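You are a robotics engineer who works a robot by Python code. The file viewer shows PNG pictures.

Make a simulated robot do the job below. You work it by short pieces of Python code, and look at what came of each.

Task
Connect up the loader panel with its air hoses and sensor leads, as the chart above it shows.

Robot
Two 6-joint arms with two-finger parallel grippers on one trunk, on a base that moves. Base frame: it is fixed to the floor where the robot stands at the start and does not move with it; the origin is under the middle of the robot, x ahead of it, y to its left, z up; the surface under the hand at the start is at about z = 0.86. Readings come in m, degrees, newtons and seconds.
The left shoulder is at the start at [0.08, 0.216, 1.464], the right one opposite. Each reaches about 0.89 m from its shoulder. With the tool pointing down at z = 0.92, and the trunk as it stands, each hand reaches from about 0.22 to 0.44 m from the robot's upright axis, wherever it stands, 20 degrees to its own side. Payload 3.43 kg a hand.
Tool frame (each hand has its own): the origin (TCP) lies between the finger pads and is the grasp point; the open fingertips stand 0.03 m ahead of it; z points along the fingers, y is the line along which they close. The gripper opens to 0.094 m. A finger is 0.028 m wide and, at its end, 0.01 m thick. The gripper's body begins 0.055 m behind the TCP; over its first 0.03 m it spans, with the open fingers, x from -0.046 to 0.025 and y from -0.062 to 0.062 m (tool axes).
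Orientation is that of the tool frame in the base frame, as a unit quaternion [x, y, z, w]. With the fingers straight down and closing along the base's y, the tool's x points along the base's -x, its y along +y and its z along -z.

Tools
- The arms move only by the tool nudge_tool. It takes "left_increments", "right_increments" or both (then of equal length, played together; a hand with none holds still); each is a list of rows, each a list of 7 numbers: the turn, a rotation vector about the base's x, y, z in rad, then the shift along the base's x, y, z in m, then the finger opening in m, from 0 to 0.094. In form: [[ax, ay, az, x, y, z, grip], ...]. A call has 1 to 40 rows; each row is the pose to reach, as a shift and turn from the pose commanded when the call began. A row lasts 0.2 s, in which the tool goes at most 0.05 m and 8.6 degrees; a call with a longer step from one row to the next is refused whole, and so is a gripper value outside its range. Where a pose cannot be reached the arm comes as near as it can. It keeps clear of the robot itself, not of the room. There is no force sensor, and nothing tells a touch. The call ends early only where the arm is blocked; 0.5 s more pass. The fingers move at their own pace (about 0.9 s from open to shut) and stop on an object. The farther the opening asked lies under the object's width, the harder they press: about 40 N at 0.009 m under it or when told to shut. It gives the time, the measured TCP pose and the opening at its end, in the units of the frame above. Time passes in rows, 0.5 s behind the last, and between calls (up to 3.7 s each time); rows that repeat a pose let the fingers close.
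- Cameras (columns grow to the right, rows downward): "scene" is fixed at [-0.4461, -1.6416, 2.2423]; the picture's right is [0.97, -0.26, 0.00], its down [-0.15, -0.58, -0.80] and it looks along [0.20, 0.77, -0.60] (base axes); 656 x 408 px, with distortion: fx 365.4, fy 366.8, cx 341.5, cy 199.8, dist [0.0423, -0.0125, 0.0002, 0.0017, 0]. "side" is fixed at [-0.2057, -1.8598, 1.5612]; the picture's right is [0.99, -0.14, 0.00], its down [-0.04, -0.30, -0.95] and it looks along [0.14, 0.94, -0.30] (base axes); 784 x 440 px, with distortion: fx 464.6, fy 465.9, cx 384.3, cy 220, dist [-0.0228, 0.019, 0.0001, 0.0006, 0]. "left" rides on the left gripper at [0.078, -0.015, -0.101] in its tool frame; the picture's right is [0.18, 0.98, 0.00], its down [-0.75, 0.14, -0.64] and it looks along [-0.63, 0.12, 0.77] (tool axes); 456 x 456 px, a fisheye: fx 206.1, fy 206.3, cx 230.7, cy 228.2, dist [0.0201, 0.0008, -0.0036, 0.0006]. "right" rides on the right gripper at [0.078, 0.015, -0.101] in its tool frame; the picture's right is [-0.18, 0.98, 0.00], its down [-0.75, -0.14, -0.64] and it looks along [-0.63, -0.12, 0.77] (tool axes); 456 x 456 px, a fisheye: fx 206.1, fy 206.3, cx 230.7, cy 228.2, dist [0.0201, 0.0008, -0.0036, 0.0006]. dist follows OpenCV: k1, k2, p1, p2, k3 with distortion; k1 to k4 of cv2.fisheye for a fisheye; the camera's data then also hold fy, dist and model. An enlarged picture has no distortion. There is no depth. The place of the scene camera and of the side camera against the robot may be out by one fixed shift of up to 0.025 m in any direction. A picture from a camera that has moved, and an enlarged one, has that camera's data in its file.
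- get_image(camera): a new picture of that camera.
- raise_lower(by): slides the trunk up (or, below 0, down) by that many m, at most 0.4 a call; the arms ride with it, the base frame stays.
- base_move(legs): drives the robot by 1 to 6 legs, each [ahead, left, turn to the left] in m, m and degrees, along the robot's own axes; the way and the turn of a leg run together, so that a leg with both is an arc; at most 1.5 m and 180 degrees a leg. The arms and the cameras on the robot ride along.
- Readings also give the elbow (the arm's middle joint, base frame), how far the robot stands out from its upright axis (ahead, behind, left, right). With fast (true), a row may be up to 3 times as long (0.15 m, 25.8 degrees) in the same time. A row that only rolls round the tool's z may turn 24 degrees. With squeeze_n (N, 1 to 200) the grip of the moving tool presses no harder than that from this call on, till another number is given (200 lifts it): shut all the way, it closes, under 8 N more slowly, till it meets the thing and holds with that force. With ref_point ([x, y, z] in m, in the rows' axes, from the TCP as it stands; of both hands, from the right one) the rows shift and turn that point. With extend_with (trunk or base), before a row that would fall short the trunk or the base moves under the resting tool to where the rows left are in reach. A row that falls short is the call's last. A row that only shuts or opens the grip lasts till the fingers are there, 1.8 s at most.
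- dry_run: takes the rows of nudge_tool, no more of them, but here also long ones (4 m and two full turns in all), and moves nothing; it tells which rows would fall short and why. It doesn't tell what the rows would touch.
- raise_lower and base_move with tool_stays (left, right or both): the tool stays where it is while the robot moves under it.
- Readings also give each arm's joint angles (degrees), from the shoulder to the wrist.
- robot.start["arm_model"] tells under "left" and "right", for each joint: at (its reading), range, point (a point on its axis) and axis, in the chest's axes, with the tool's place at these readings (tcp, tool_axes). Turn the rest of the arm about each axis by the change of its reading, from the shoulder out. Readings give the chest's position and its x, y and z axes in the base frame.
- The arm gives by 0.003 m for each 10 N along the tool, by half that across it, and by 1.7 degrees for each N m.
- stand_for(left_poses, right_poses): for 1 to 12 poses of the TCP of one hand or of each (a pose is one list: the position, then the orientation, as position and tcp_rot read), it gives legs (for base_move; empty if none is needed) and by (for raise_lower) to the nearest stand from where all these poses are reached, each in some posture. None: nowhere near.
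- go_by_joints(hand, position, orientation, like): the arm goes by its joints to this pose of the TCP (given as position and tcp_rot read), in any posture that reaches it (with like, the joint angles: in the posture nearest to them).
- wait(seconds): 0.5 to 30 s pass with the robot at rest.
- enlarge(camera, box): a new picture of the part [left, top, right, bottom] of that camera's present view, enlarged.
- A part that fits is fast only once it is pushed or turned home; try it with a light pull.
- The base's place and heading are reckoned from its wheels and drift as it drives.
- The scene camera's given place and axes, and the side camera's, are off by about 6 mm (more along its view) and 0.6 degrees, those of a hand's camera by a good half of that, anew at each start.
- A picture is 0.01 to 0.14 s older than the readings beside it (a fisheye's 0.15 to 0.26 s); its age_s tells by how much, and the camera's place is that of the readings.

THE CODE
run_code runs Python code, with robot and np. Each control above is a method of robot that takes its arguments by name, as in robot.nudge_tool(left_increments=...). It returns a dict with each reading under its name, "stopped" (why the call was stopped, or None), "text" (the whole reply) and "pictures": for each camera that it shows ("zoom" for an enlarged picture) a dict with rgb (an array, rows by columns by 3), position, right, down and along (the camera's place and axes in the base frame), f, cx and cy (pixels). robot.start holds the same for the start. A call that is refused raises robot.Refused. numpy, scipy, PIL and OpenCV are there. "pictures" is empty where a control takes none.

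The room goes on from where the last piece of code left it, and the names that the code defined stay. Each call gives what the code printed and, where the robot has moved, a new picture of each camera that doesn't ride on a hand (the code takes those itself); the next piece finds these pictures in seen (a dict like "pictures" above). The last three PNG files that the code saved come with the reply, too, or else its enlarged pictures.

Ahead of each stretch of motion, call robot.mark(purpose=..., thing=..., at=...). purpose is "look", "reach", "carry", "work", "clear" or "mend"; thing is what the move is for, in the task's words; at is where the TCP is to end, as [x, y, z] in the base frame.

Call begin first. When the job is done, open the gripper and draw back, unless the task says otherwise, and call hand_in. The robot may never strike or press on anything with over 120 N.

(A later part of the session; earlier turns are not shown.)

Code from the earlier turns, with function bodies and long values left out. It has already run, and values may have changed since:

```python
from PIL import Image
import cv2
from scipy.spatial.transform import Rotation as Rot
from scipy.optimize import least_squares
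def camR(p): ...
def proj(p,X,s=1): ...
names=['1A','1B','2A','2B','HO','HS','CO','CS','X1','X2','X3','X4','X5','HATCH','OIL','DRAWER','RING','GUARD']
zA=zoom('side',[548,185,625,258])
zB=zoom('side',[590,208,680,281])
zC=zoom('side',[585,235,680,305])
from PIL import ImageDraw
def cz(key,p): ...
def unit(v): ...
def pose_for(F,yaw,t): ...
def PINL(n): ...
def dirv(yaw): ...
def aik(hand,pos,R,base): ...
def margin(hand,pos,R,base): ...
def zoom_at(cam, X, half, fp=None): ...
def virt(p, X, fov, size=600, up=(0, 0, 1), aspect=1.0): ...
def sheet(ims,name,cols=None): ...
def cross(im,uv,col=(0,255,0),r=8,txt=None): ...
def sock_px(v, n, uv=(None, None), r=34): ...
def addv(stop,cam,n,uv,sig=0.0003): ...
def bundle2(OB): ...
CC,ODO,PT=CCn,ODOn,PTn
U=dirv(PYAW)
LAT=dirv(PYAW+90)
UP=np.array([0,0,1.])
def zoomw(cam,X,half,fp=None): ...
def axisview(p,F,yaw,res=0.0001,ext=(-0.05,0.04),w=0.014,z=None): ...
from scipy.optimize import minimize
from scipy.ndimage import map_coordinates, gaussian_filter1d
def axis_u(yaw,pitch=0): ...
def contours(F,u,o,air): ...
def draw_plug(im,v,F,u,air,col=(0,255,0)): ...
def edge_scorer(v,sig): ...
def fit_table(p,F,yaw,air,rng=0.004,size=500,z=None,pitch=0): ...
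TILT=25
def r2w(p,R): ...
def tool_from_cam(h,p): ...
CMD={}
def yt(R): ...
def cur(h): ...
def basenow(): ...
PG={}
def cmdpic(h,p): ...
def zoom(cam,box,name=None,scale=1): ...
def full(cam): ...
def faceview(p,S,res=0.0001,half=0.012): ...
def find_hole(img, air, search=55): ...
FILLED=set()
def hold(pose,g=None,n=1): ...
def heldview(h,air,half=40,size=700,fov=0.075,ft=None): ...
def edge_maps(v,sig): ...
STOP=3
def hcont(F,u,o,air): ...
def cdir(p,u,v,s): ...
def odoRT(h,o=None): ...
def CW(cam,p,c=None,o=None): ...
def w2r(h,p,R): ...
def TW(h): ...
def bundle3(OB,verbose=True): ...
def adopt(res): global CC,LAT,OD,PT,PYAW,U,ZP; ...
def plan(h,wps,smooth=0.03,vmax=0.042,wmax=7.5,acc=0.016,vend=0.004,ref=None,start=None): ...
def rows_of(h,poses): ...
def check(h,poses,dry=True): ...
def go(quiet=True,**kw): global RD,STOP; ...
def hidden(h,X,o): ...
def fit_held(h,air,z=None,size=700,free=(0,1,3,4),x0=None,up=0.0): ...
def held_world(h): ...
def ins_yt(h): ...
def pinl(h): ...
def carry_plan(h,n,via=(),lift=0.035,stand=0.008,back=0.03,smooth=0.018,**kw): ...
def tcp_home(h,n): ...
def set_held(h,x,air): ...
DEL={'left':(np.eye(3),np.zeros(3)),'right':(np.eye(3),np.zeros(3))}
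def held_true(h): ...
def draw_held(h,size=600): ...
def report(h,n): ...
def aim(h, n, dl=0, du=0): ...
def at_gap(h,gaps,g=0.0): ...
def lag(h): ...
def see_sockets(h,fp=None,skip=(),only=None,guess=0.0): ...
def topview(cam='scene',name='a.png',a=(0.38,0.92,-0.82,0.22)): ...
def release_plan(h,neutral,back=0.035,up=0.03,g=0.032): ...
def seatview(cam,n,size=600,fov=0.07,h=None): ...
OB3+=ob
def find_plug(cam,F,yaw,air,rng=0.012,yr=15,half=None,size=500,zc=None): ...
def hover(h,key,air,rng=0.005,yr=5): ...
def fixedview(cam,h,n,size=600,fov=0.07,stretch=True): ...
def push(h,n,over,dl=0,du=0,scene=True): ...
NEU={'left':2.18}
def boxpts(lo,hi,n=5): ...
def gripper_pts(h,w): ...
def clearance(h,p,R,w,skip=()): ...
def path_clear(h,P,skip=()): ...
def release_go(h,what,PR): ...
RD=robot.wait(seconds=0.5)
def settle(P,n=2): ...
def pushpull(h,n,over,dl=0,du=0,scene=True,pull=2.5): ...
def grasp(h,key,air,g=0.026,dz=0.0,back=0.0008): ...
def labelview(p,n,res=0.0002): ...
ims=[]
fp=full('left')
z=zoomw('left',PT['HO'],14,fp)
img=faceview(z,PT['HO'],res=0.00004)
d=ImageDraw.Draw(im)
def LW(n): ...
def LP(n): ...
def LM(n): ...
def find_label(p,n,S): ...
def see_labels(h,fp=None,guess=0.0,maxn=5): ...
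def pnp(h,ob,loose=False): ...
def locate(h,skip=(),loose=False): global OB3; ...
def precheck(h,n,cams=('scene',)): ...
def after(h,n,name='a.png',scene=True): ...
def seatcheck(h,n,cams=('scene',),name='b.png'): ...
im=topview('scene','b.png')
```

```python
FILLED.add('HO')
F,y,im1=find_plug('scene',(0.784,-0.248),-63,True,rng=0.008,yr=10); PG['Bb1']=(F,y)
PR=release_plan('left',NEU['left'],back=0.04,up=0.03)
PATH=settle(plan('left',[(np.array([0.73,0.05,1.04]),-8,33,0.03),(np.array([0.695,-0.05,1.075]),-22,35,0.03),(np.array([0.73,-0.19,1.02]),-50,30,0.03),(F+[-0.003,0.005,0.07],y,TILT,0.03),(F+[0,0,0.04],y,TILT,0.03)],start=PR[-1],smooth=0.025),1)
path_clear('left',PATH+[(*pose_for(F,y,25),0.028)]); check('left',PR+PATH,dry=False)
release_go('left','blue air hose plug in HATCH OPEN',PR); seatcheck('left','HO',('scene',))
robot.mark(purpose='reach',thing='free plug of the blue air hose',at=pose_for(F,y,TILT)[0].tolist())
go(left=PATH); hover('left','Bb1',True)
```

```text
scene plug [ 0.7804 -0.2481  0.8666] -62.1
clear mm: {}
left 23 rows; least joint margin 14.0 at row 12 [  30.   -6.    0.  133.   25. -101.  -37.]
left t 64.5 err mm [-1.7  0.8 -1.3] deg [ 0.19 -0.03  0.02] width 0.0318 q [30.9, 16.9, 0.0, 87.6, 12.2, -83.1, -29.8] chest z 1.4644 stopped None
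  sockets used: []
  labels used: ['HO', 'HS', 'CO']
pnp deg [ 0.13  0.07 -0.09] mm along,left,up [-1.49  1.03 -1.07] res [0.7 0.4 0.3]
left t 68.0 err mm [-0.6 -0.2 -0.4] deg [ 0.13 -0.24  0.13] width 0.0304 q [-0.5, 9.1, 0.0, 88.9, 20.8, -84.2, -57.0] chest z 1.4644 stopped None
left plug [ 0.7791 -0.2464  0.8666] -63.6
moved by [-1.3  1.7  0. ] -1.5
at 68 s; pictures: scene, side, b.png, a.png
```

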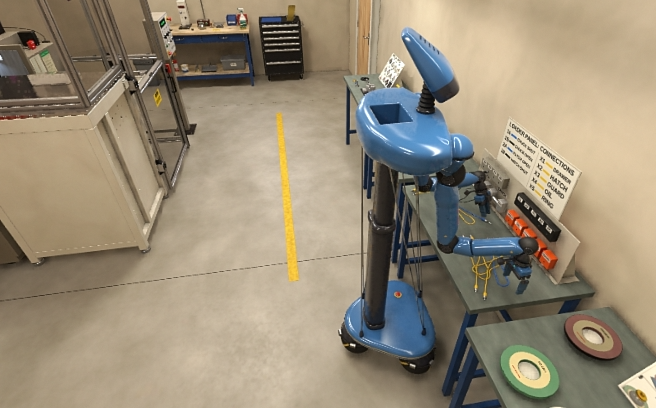

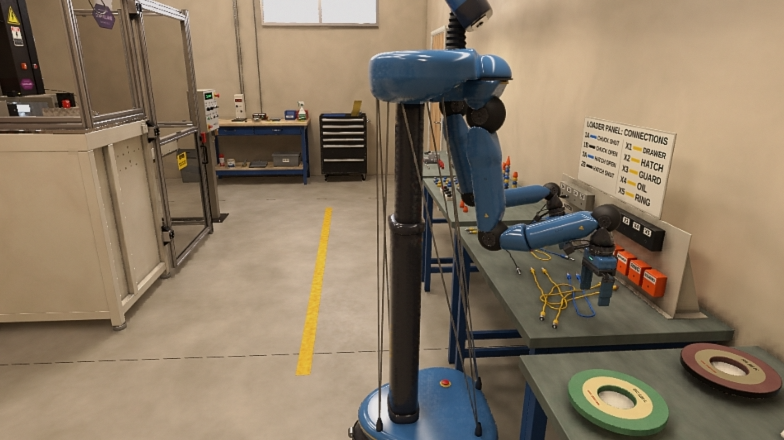

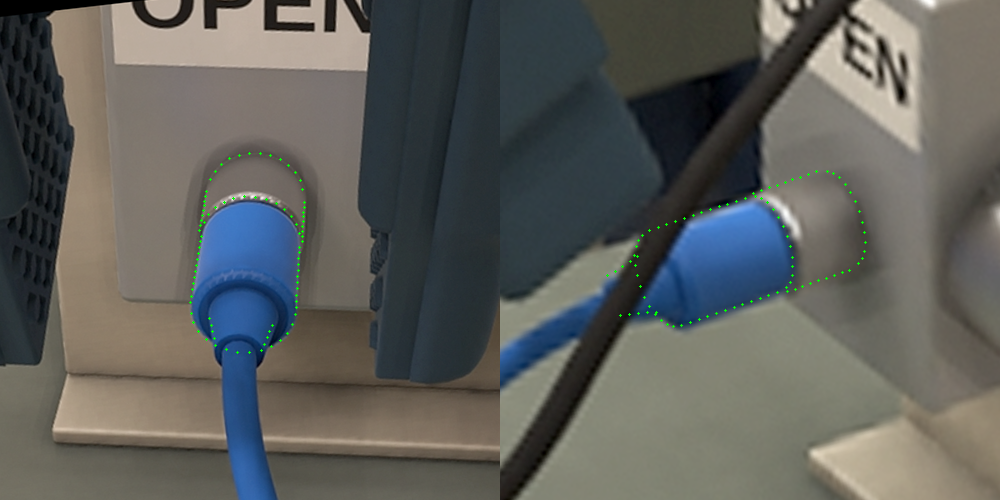

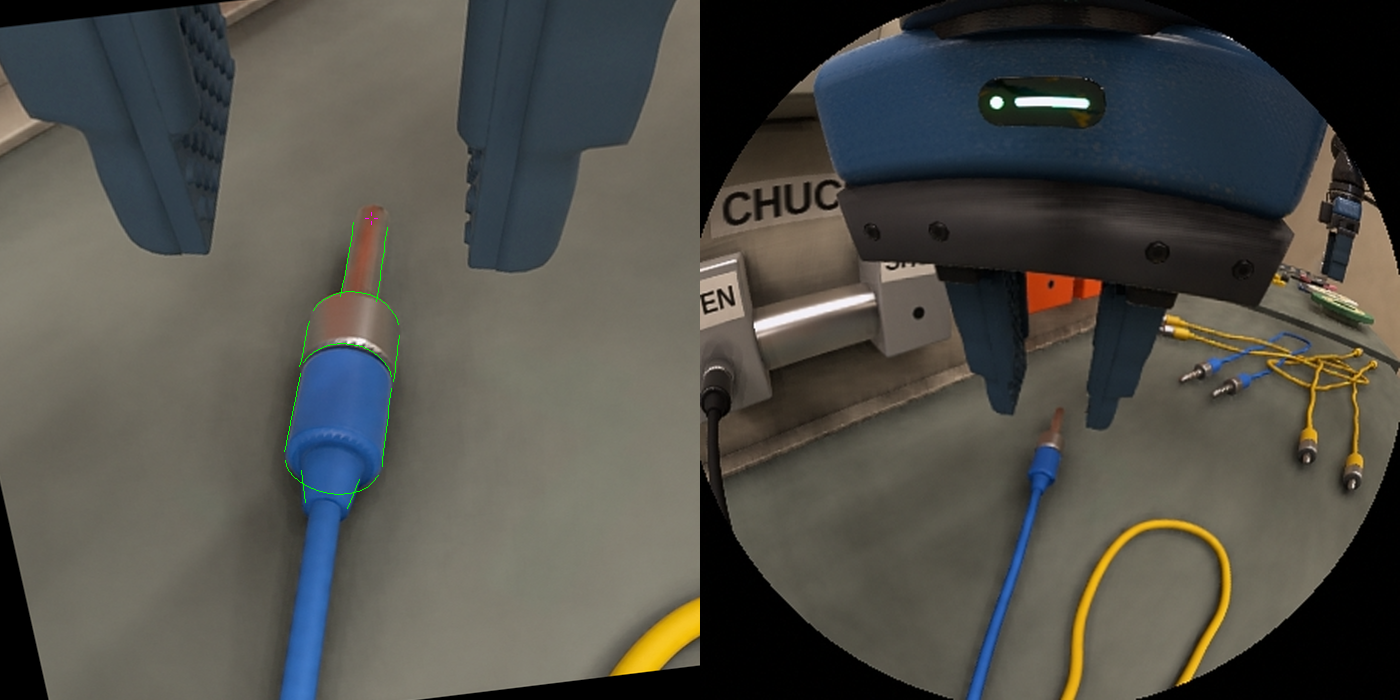

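```python
path_clear('left',[(*pose_for(*PG['Bb1'],25),0.028)])
grasp('left','Bb1',True,g=0.03,back=0.001)
```

```text
clear mm: {}
left t 70.2 err mm [ 0.3 -0.1  1.4] deg [ 0.12 -0.17 -0.06] width 0.0125 q [0.0, 9.5, 0.0, 81.3, 21.7, -78.2, -61.6] chest z 1.4644 stopped None
held left along,left,up mm, yaw,pitch deg [ 1.54 -0.37  0.2   0.21  1.91] score 2.227
at 70 s; pictures: scene, side, a.png
```

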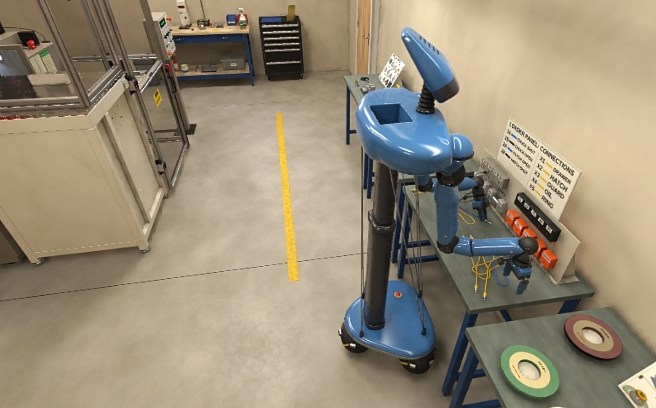

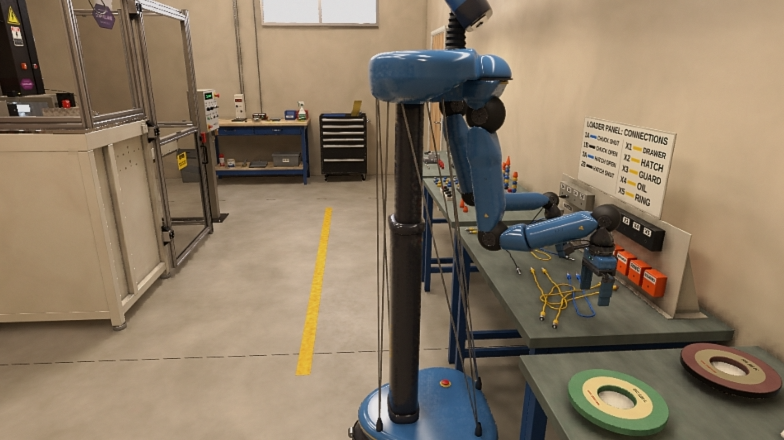

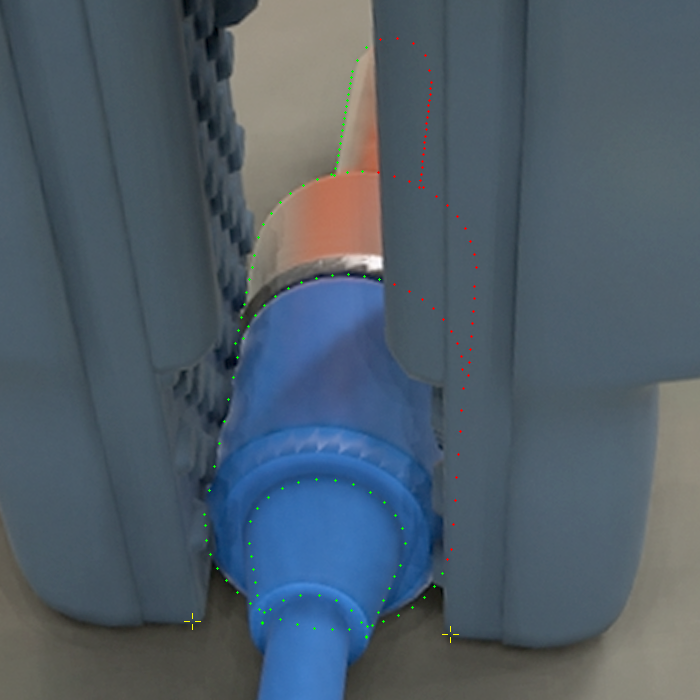

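```python
set_held('left',[2.1,-0.25,0.2,0.1,0.9],True)
robot.mark(purpose='carry',thing='blue air hose plug to 2A',at=tcp_home('left','2A'))
PATH=settle(carry_plan('left','2A',via=[((0.775,-0.19,0.99),-35),((0.785,-0.115,1.055),-10)],lift=0.04,back=0.02,smooth=0.02),1); path_clear('left',PATH)
if check('left',PATH): go(left=PATH); precheck('left','2A',('scene','side'))
```

```text
clear mm: {}
left 13 rows; least joint margin 12.1 at row 9 [   8.   10.    0.  117.    4. -103.   -8.]
every row is in reach
left t 73.0 err mm [ 2.7 -0.4 -0.6] deg [-0.09 -0.16 -0.05] width 0.0124 q [8.0, 14.1, 0.0, 111.8, 3.4, -101.8, -6.6] chest z 1.4644 stopped None
reading minus command along,left,up [ 2.7 -0.2 -0.6]
  sockets used: ['1A', '2B', 'CS', 'X1', 'HATCH', 'OIL']
  labels used: ['CO', 'HS']
pnp deg [-0.    0.26 -0.08] mm along,left,up [ 0.29  0.42 -1.98] res [0.3 1.6 1.7 1.3 1.4 0.5 0.4 0.2]
tip vs 2A along,left,up mm [-7.83  0.33 -2.24] axis yaw,pitch [-0.08 -0.26]
at 73 s; pictures: scene, side, a.png
```

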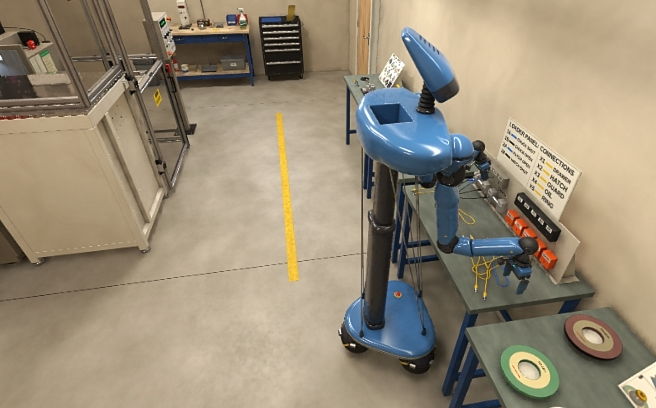

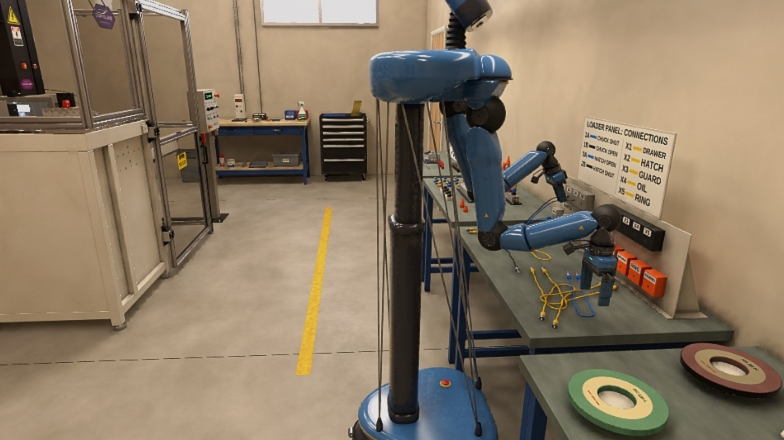

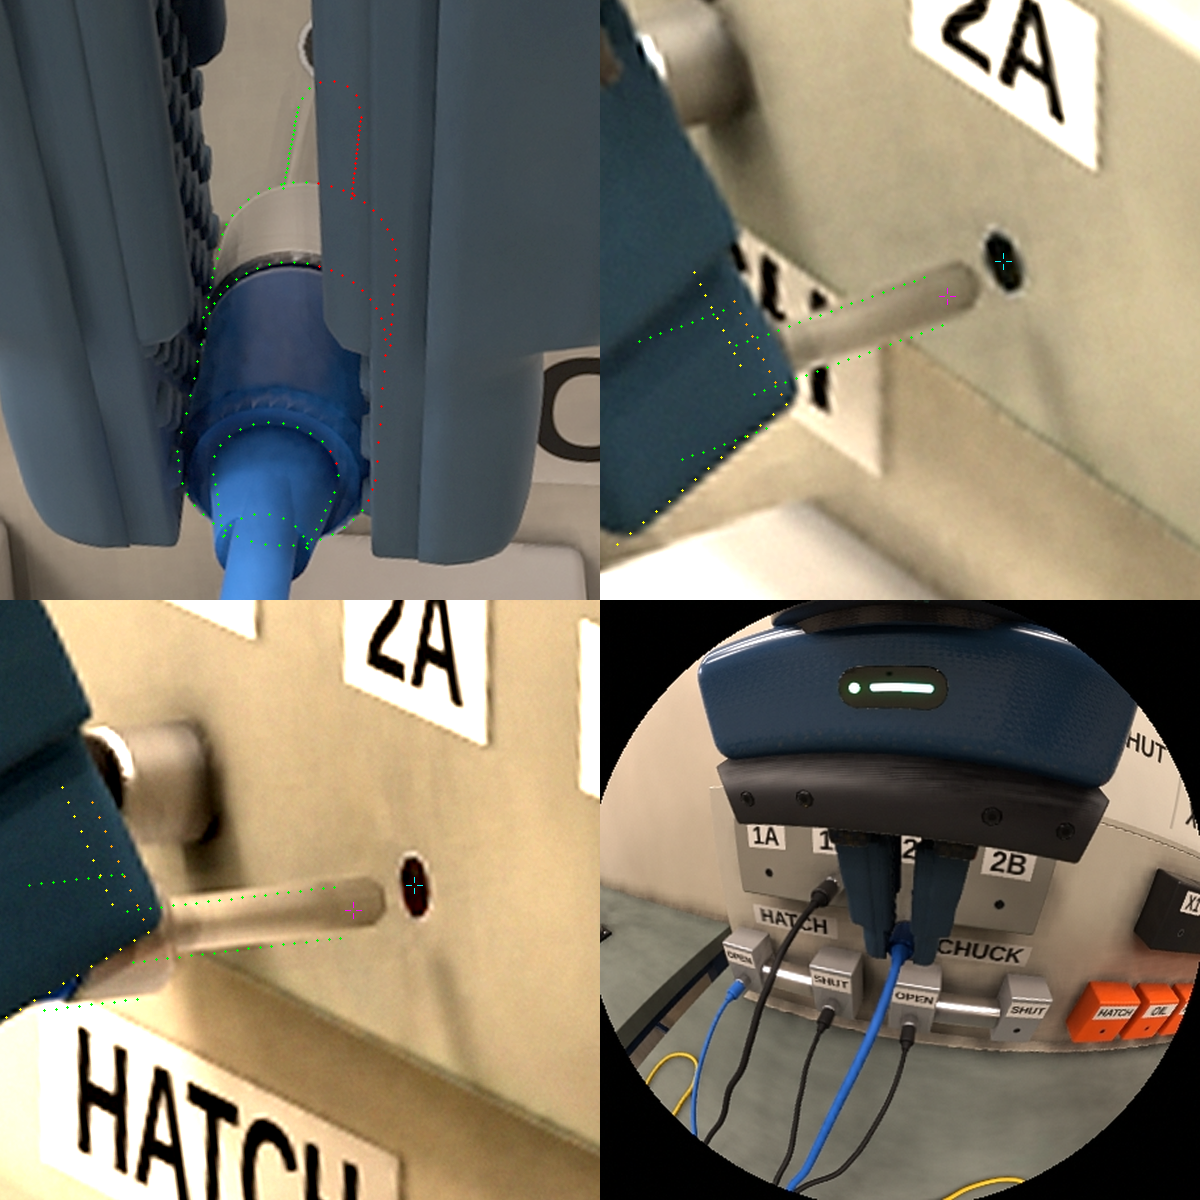

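```python
RD=robot.wait(seconds=0.5); STOP+=1; OB3=[o for o in OB3 if o[0]!=STOP-1]; precheck('left','2A',('scene','side'))
```

```text
reading minus command along,left,up [ 2.5 -0.3 -0.9]
  sockets used: ['1A', '2B', 'CS', 'X1', 'HATCH', 'OIL']
  labels used: ['2B', '1A']
pnp deg [-0.09  0.04 -0.08] mm along,left,up [ 1.77  0.34 -0.71] res [0.8 1.  1.8 1.2 1.4 0.6 1.6 0.3]
tip vs 2A along,left,up mm [-6.25  0.22 -0.74] axis yaw,pitch [-0.08 -0.03]
at 74 s; pictures: scene, side, a.png
```

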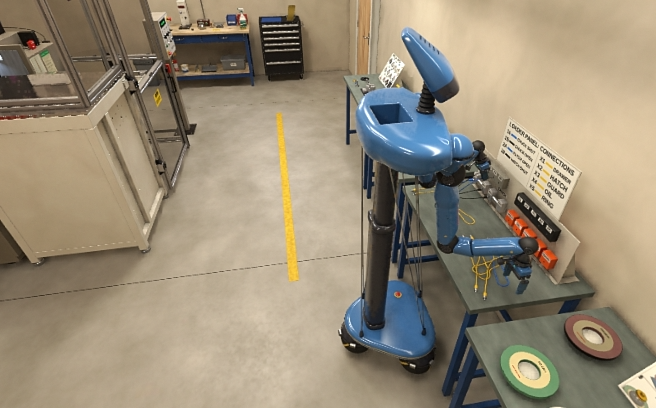

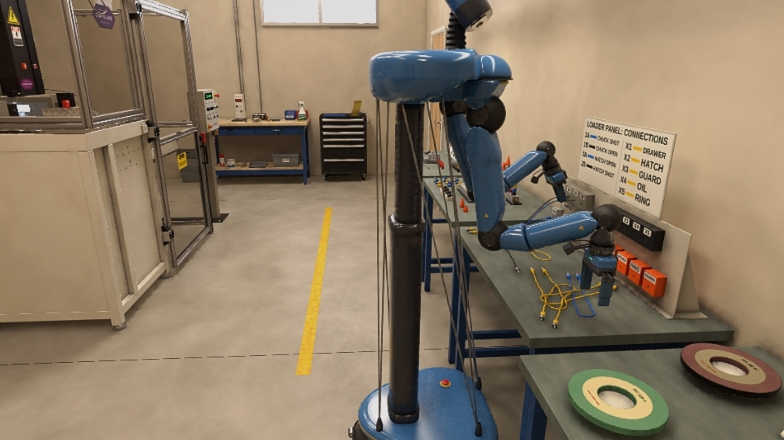

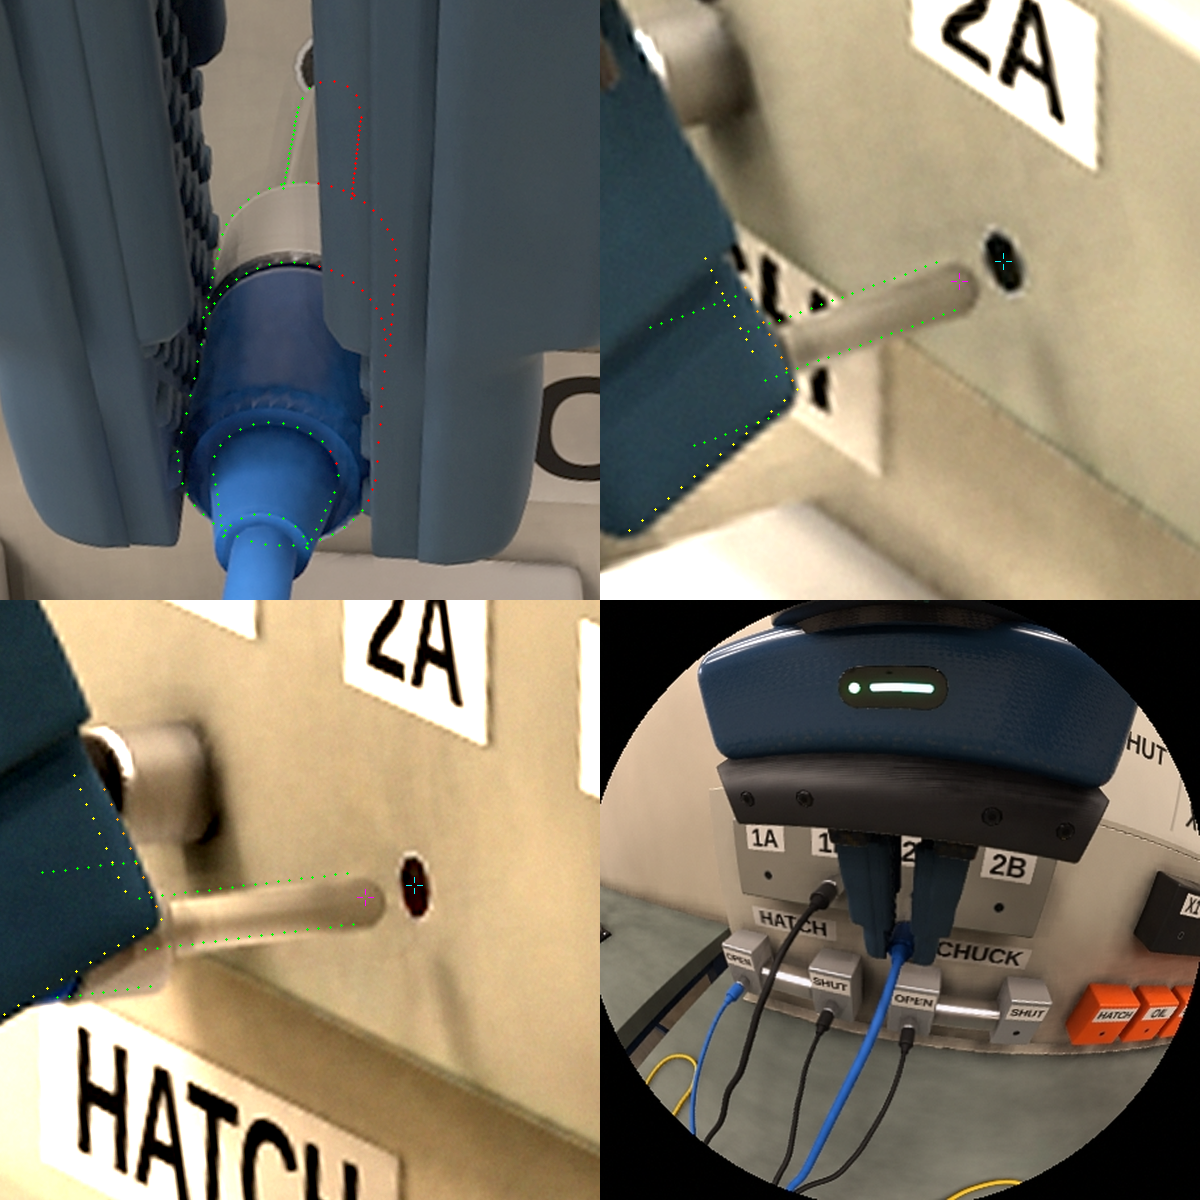

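```python
robot.mark(purpose='work',thing='push blue air hose plug into 2A and try it with a light pull',at=tcp_home('left','2A'))
ob=pushpull('left','2A',11,du=0.4,scene=('scene','side')); im=topview('side','b.png'); im=topview('scene','c.png')
```

```text
left t 77.1 err mm [ 1.1 -0.2 -0.9] deg [ 0.03 -0.13 -0.11] width 0.0125 q [7.4, 18.8, 0.0, 105.1, 3.1, -99.7, -6.3] chest z 1.4621 stopped None
reading minus command along,left,up [ 1.1 -0.1 -0.9]
  sockets used: ['1A', '2B', 'CS', 'HATCH']
  labels used: ['2B', '1B']
pnp deg [-0.15  0.08 -0.31] mm along,left,up [ 2.05  0.52 -0.57] res [0.8 0.2 1.4 0.4 1.7 1.2]
tip vs 2A along,left,up mm [28.52 -0.05  0.52] axis yaw,pitch [-0.23 -0.03]
gap of ferrule mm 0.48
at 77 s; pictures: scene, side, a.png, b.png, c.png
```

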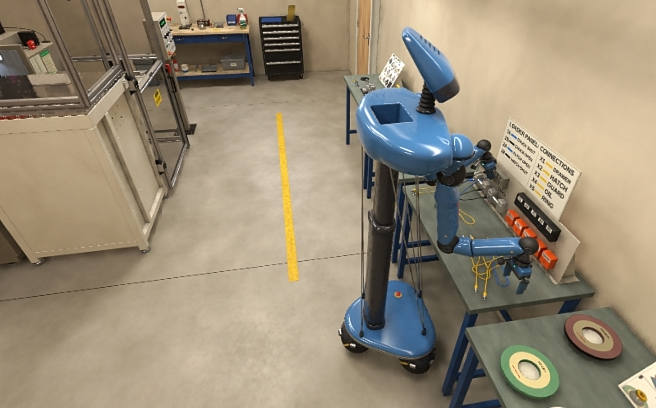

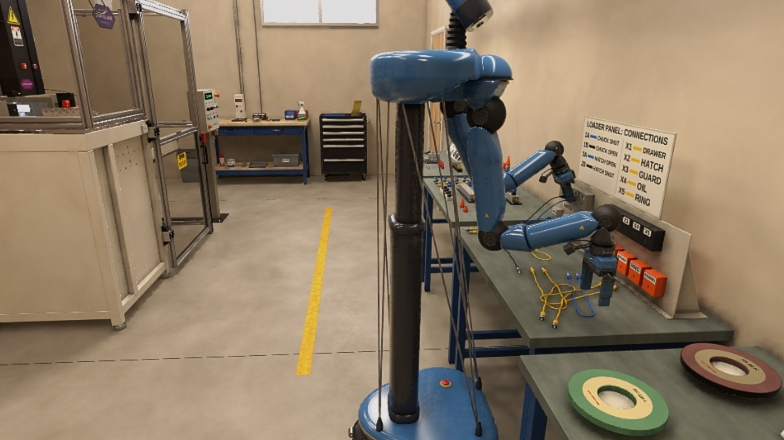

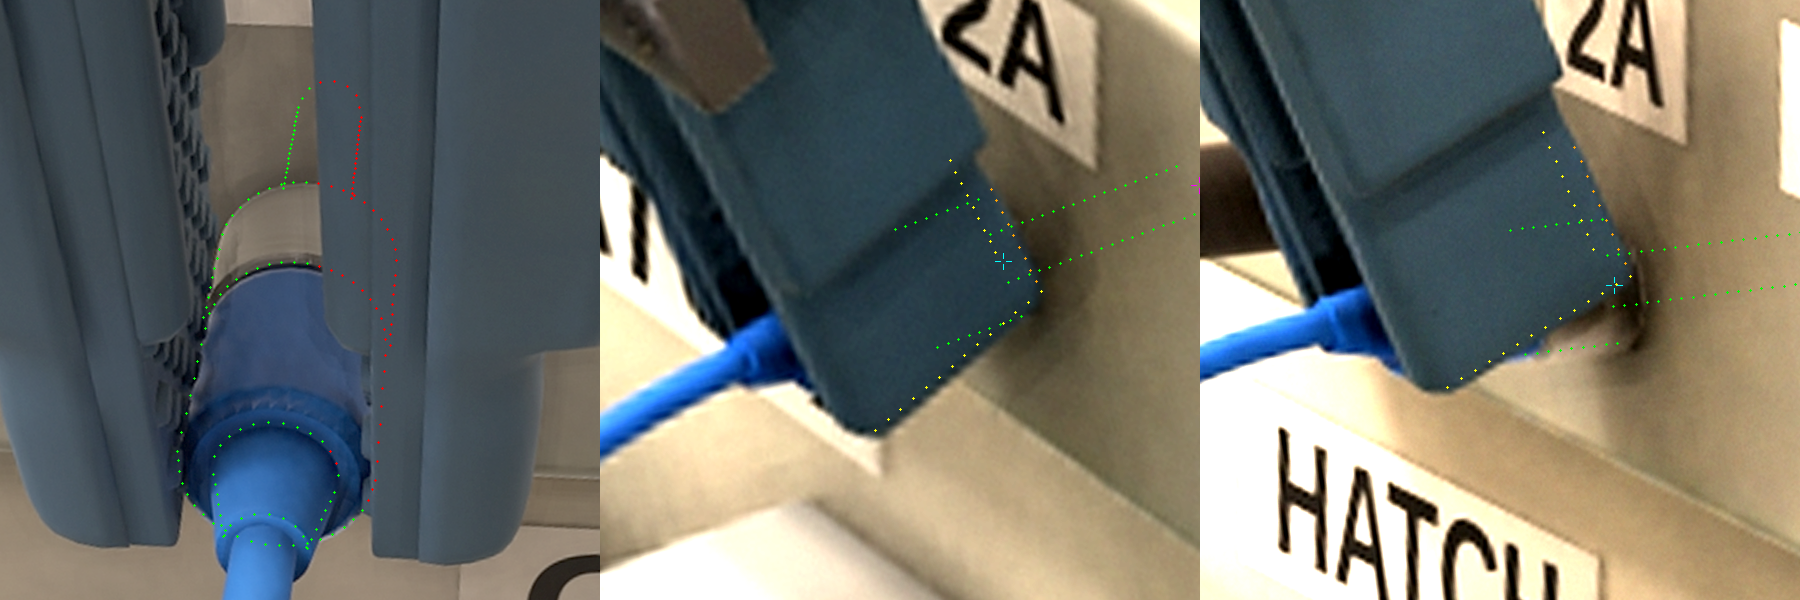

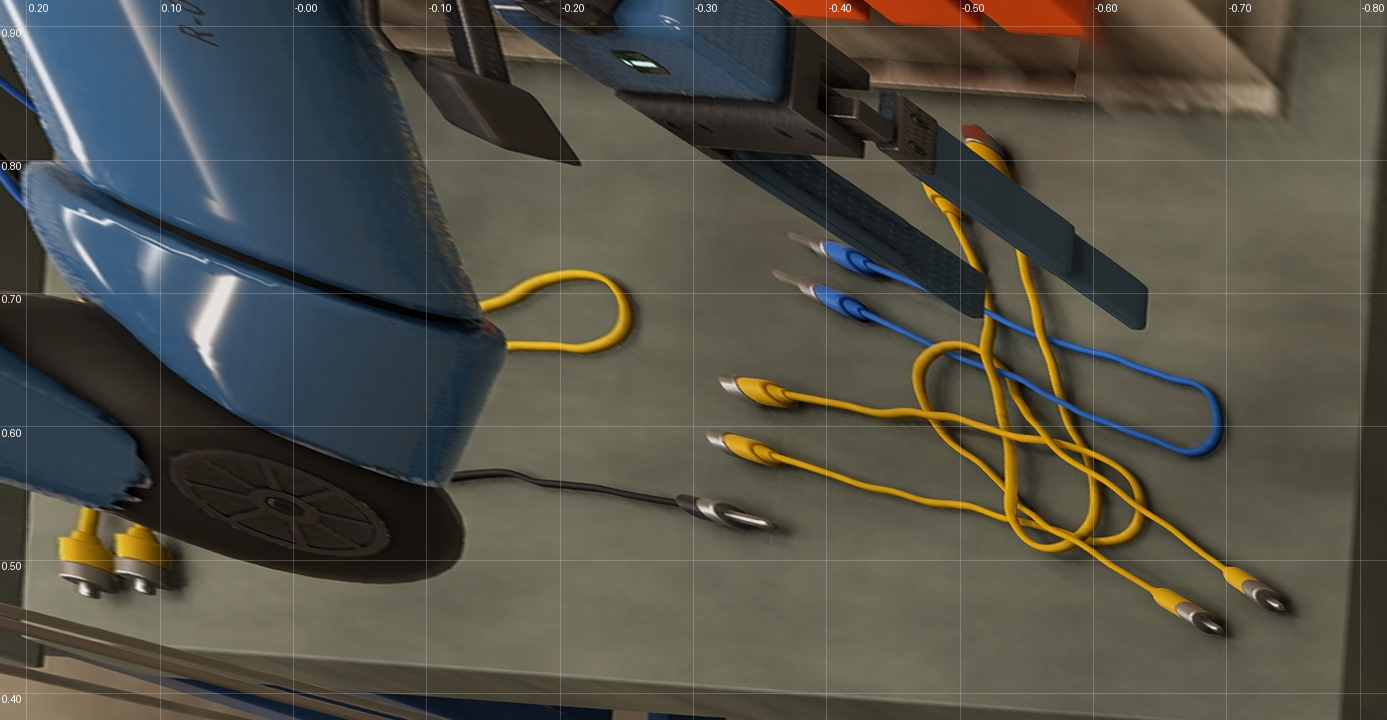

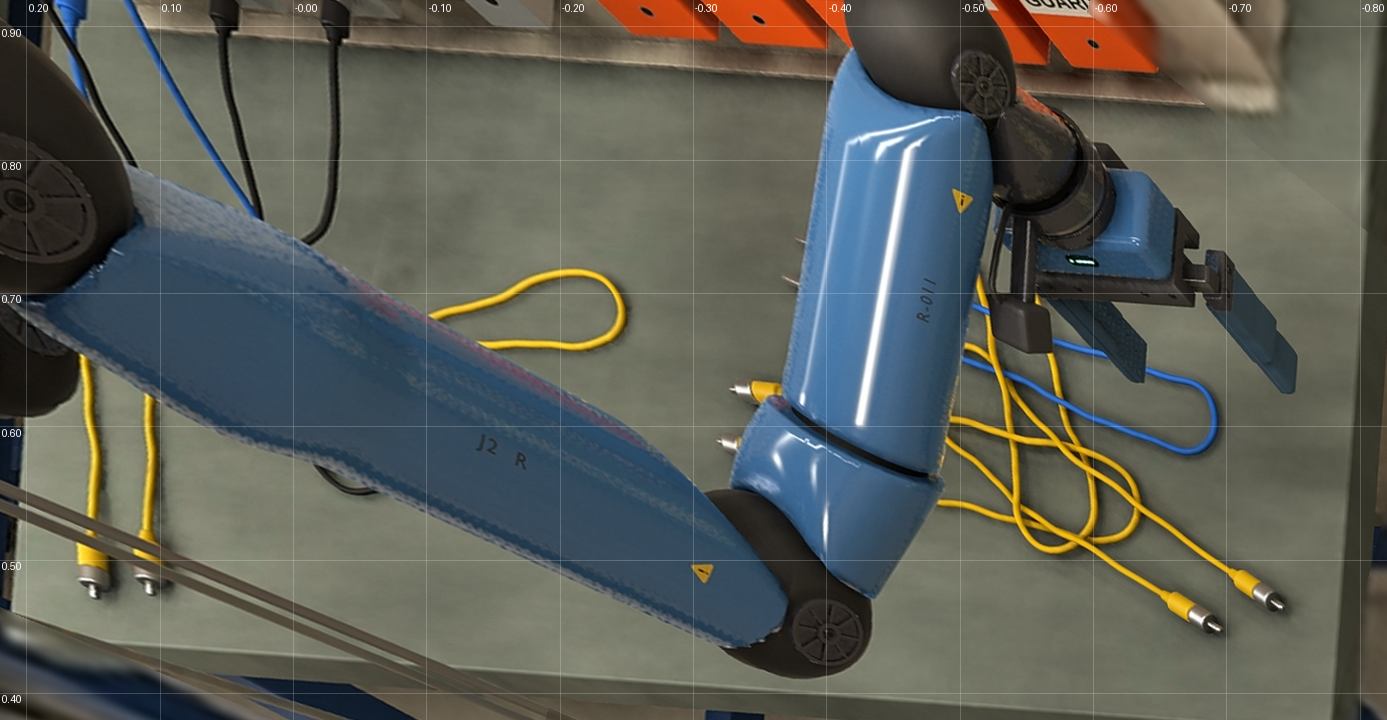

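```python
FILLED.add('2A')
F,y,im1=find_plug('side',(0.533,-0.335),-103,True,rng=0.012,yr=10); PG['Kb1']=(F,y)
PR=release_plan('left',NEU['left'],back=0.035,up=0.025,g=0.03)
PATH=settle(plan('left',[(np.array([0.77,-0.18,1.07]),-25,28,0.03),(np.array([0.6,-0.31,0.96]),y+15,TILT,0.03),(F+[0,0,0.04],y,TILT,0.03)],start=PR[-1],smooth=0.03),1)
path_clear('left',PATH); check('left',PR+PATH,dry=False)
release_go('left','blue air hose plug in 2A',PR); seatcheck('left','2A',('side',))
robot.mark(purpose='reach',thing='free plug of the second black air hose',at=pose_for(F,y,TILT)[0].tolist())
go(left=PATH); hover('left','Kb1',True)
```

```text
side plug [ 0.5312 -0.3346  0.8666] -103.1
clear mm: {'2A': (np.float64(20.2), 1)}
left 24 rows; least joint margin 8.3 at row 5 [   8.   17.    0.  114.    3. -107.   -6.]
left t 79.2 err mm [-1.7 -0.8 -0.3] deg [-0.11 -0.24 -0.02] width 0.0306 q [7.9, 16.2, 0.0, 114.2, 3.4, -106.2, -6.3] chest z 1.4639 stopped None
  sockets used: ['1A', '2B', 'CS', 'X1', 'HATCH', 'OIL']
  labels used: ['1A', 'CO']
pnp deg [-0.04 -0.04 -0.12] mm along,left,up [ 0.44 -0.26 -0.69] res [0.8 1.3 1.6 1.2 1.4 0.9 1.2 0.7]
left t 82.9 err mm [-1.1 -0.7 -1.1] deg [ 0.14 -0.26 -0.25] width 0.0306 q [-20.3, -14.2, 0.0, 113.5, 24.4, -93.7, -76.0] chest z 1.4639 stopped None
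left plug [ 0.5296 -0.3342  0.8666] -104.0
moved by [-1.6  0.4  0. ] -0.9
at 83 s; pictures: scene, side, b.png, a.png
```

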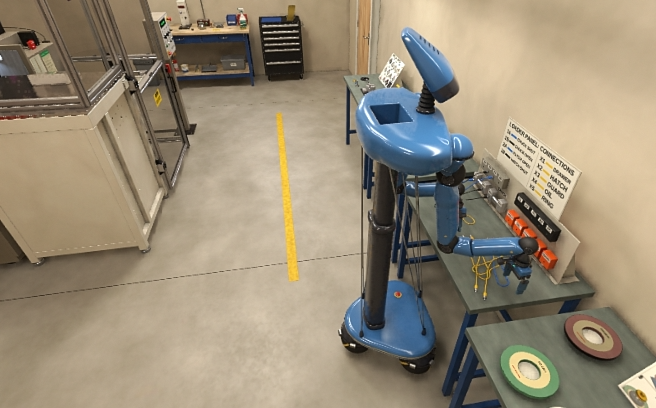

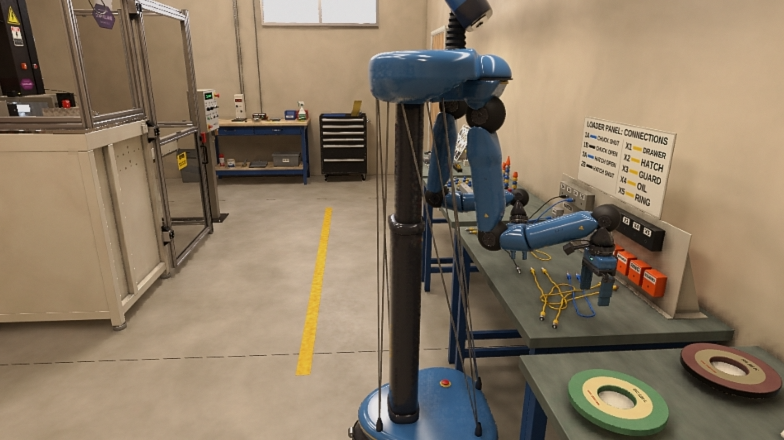

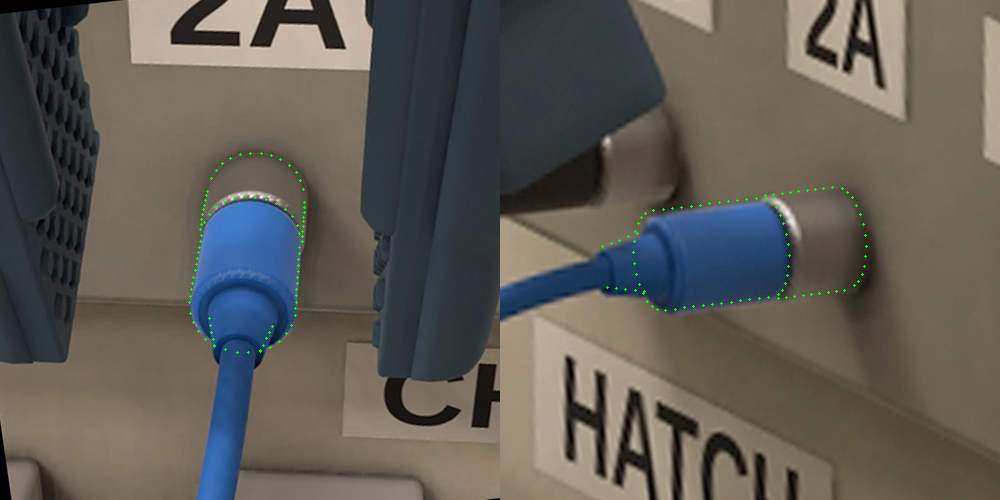

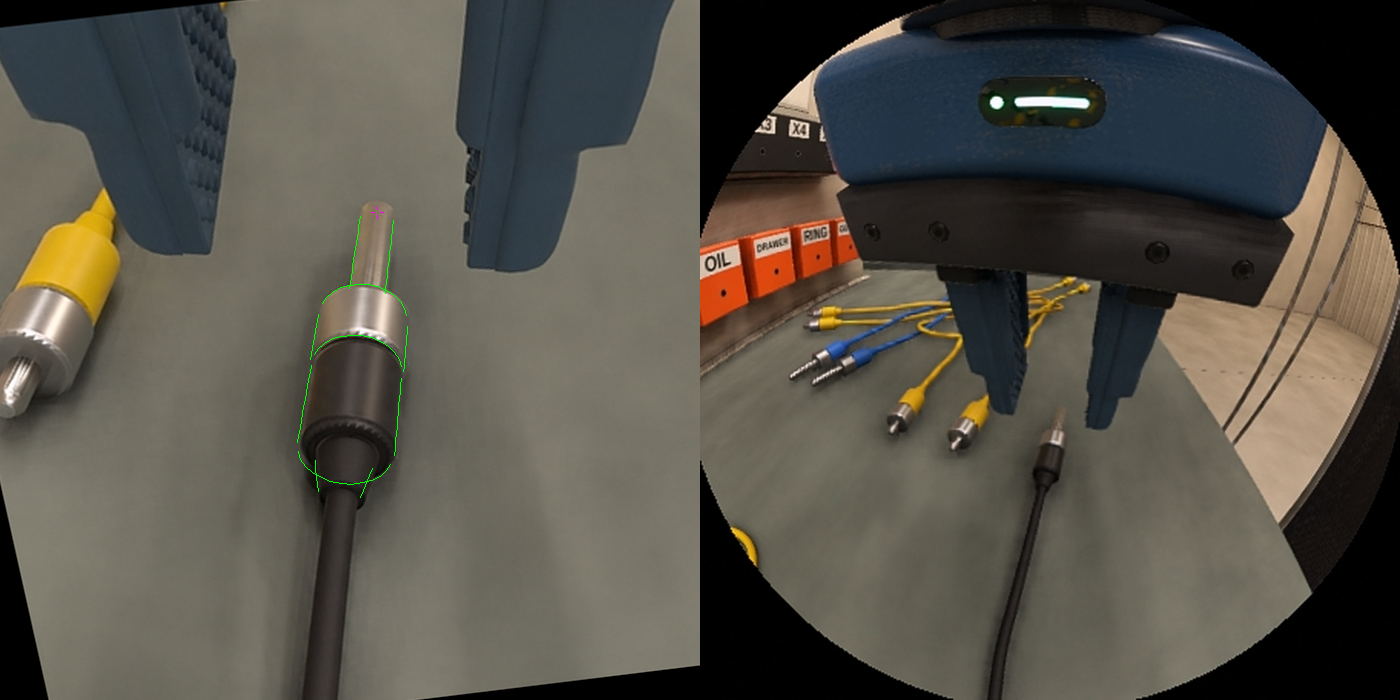

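```python
grasp('left','Kb1',True,g=0.03,back=0.001)
```

```text
left t 85.0 err mm [-0.5  0.3  0.4] deg [ 0.04 -0.18 -0.25] width 0.0131 q [-19.9, -14.0, 0.0, 106.4, 24.6, -87.9, -80.1] chest z 1.4639 stopped None
held left along,left,up mm, yaw,pitch deg [ 0.04 -0.27  0.2  -0.17  1.18] score 2.072
at 85 s; pictures: scene, side, a.png
```

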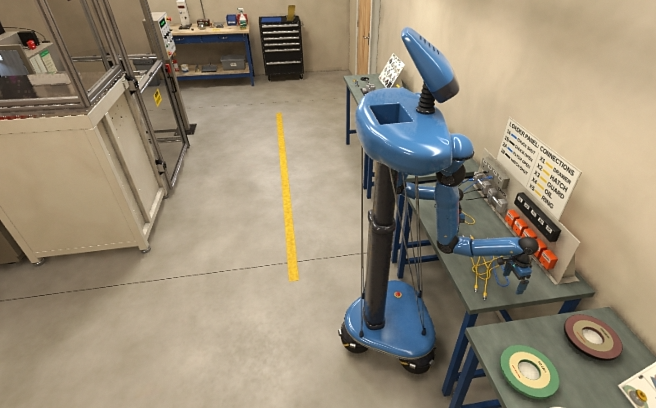

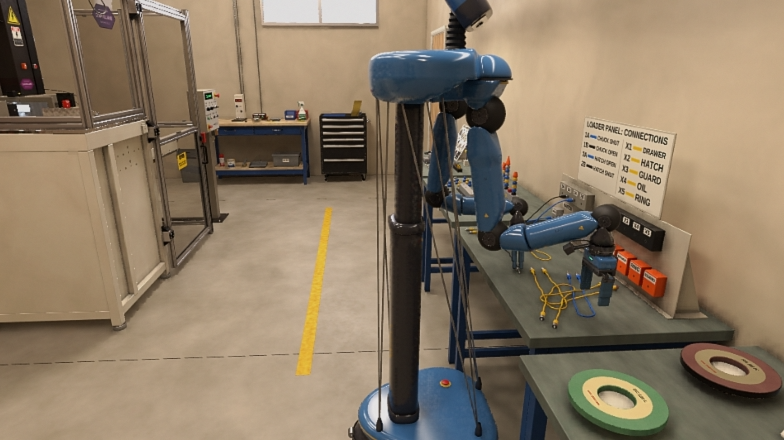

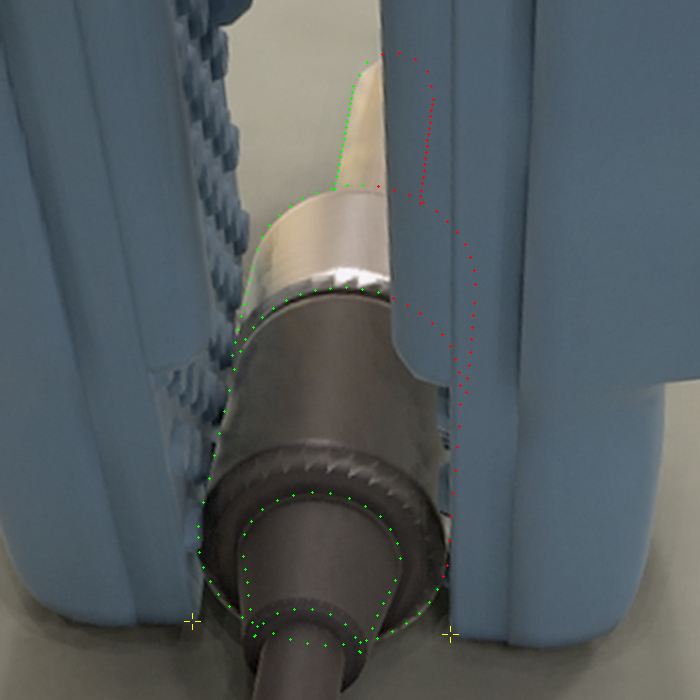

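```python
set_held('left',[0.1,-0.25,0.1,-0.1,0.6],True)
robot.mark(purpose='carry',thing='black air hose plug to 2B',at=tcp_home('left','2B'))
PATH=settle(carry_plan('left','2B',via=[((0.62,-0.30,0.98),-65),((0.76,-0.18,1.06),-15)],lift=0.04,back=0.025,smooth=0.025,acc=0.011,vend=0.002),2); path_clear('left',PATH)
if check('left',PATH): go(left=PATH); precheck('left','2B',('scene','side'))
```

```text
clear mm: {}
left 21 rows; least joint margin 11.3 at row 14 [  -2.    6.    0.  122.    2. -104.   -5.]
every row is in reach
left t 89.3 err mm [0.7 1.2 0.4] deg [-0.14  0.14  0.08] width 0.0131 q [-0.5, 13.7, 0.0, 112.6, -0.2, -101.9, 0.7] chest z 1.4639 stopped None
reading minus command along,left,up [0.7 1.2 0.4]
  sockets used: ['1A', 'CS', 'X1', 'X2', 'HATCH', 'OIL', 'DRAWER']
  labels used: ['1B', 'X1']
pnp deg [-0.12  0.31  0.07] mm along,left,up [ 0.4  -0.12  0.08] res [0.7 0.8 1.  0.5 1.3 0.4 0.3 0.7 0.6]
tip vs 2B along,left,up mm [-7.74 -0.12 -0.21] axis yaw,pitch [ 0.07 -0.3 ]
at 89 s; pictures: scene, side, a.png
```

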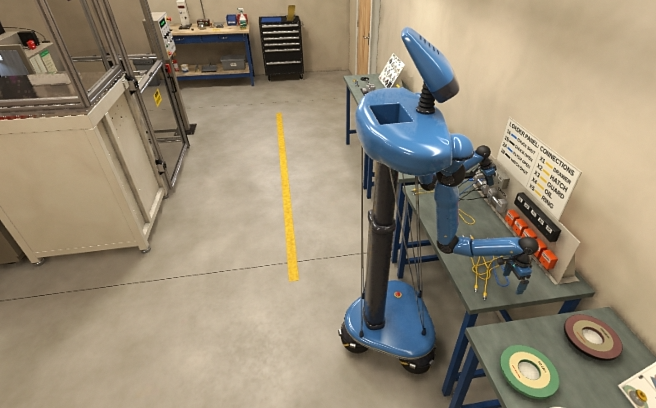

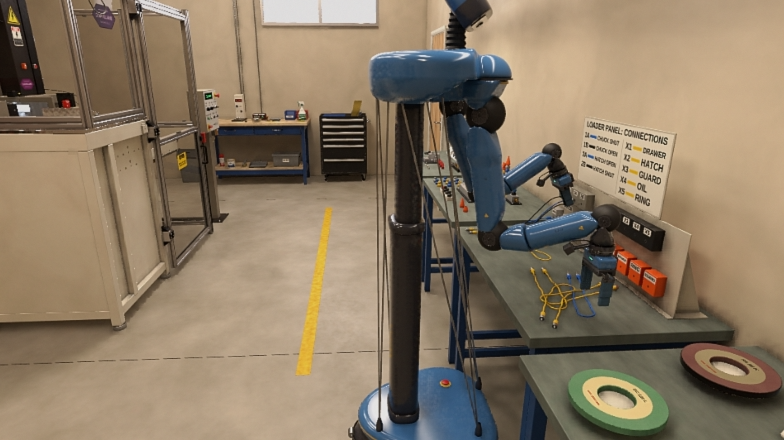

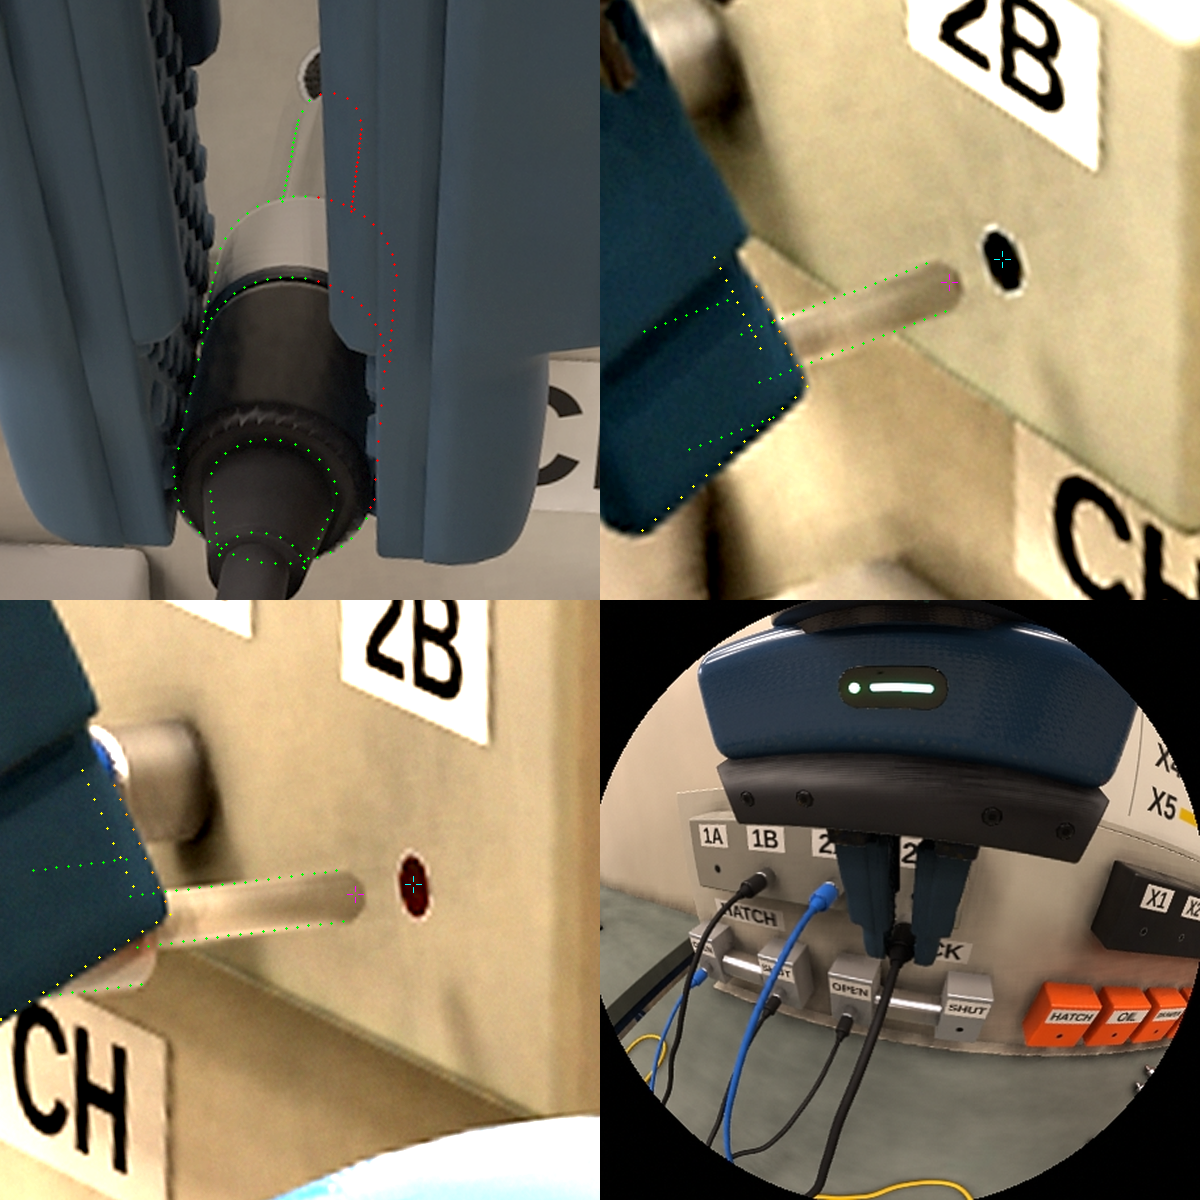

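```python
robot.mark(purpose='work',thing='push black air hose plug into 2B and try it with a light pull',at=tcp_home('left','2B'))
ob=pushpull('left','2B',11,du=0.1,scene=('scene','side'))
```

```text
left t 92.9 err mm [3.8 0.4 1. ] deg [ 0.22 -0.15  0.11] width 0.0131 q [-0.7, 18.3, 0.0, 105.6, -0.6, -98.9, 0.6] chest z 1.463 stopped None
reading minus command along,left,up [3.7 0.6 1. ]
  sockets used: ['1A', 'CS', 'X1', 'HATCH', 'OIL']
  labels used: ['2A', '1B']
pnp deg [ 0.07  0.13 -0.04] mm along,left,up [ 2.95 -0.28 -0.08] res [0.8 1.3 1.3 1.1 0.5 3.  0.8]
tip vs 2B along,left,up mm [29.39 -0.22  0.29] axis yaw,pitch [-0.11  0.17]
gap of ferrule mm -0.39
at 93 s; pictures: scene, side, a.png
```

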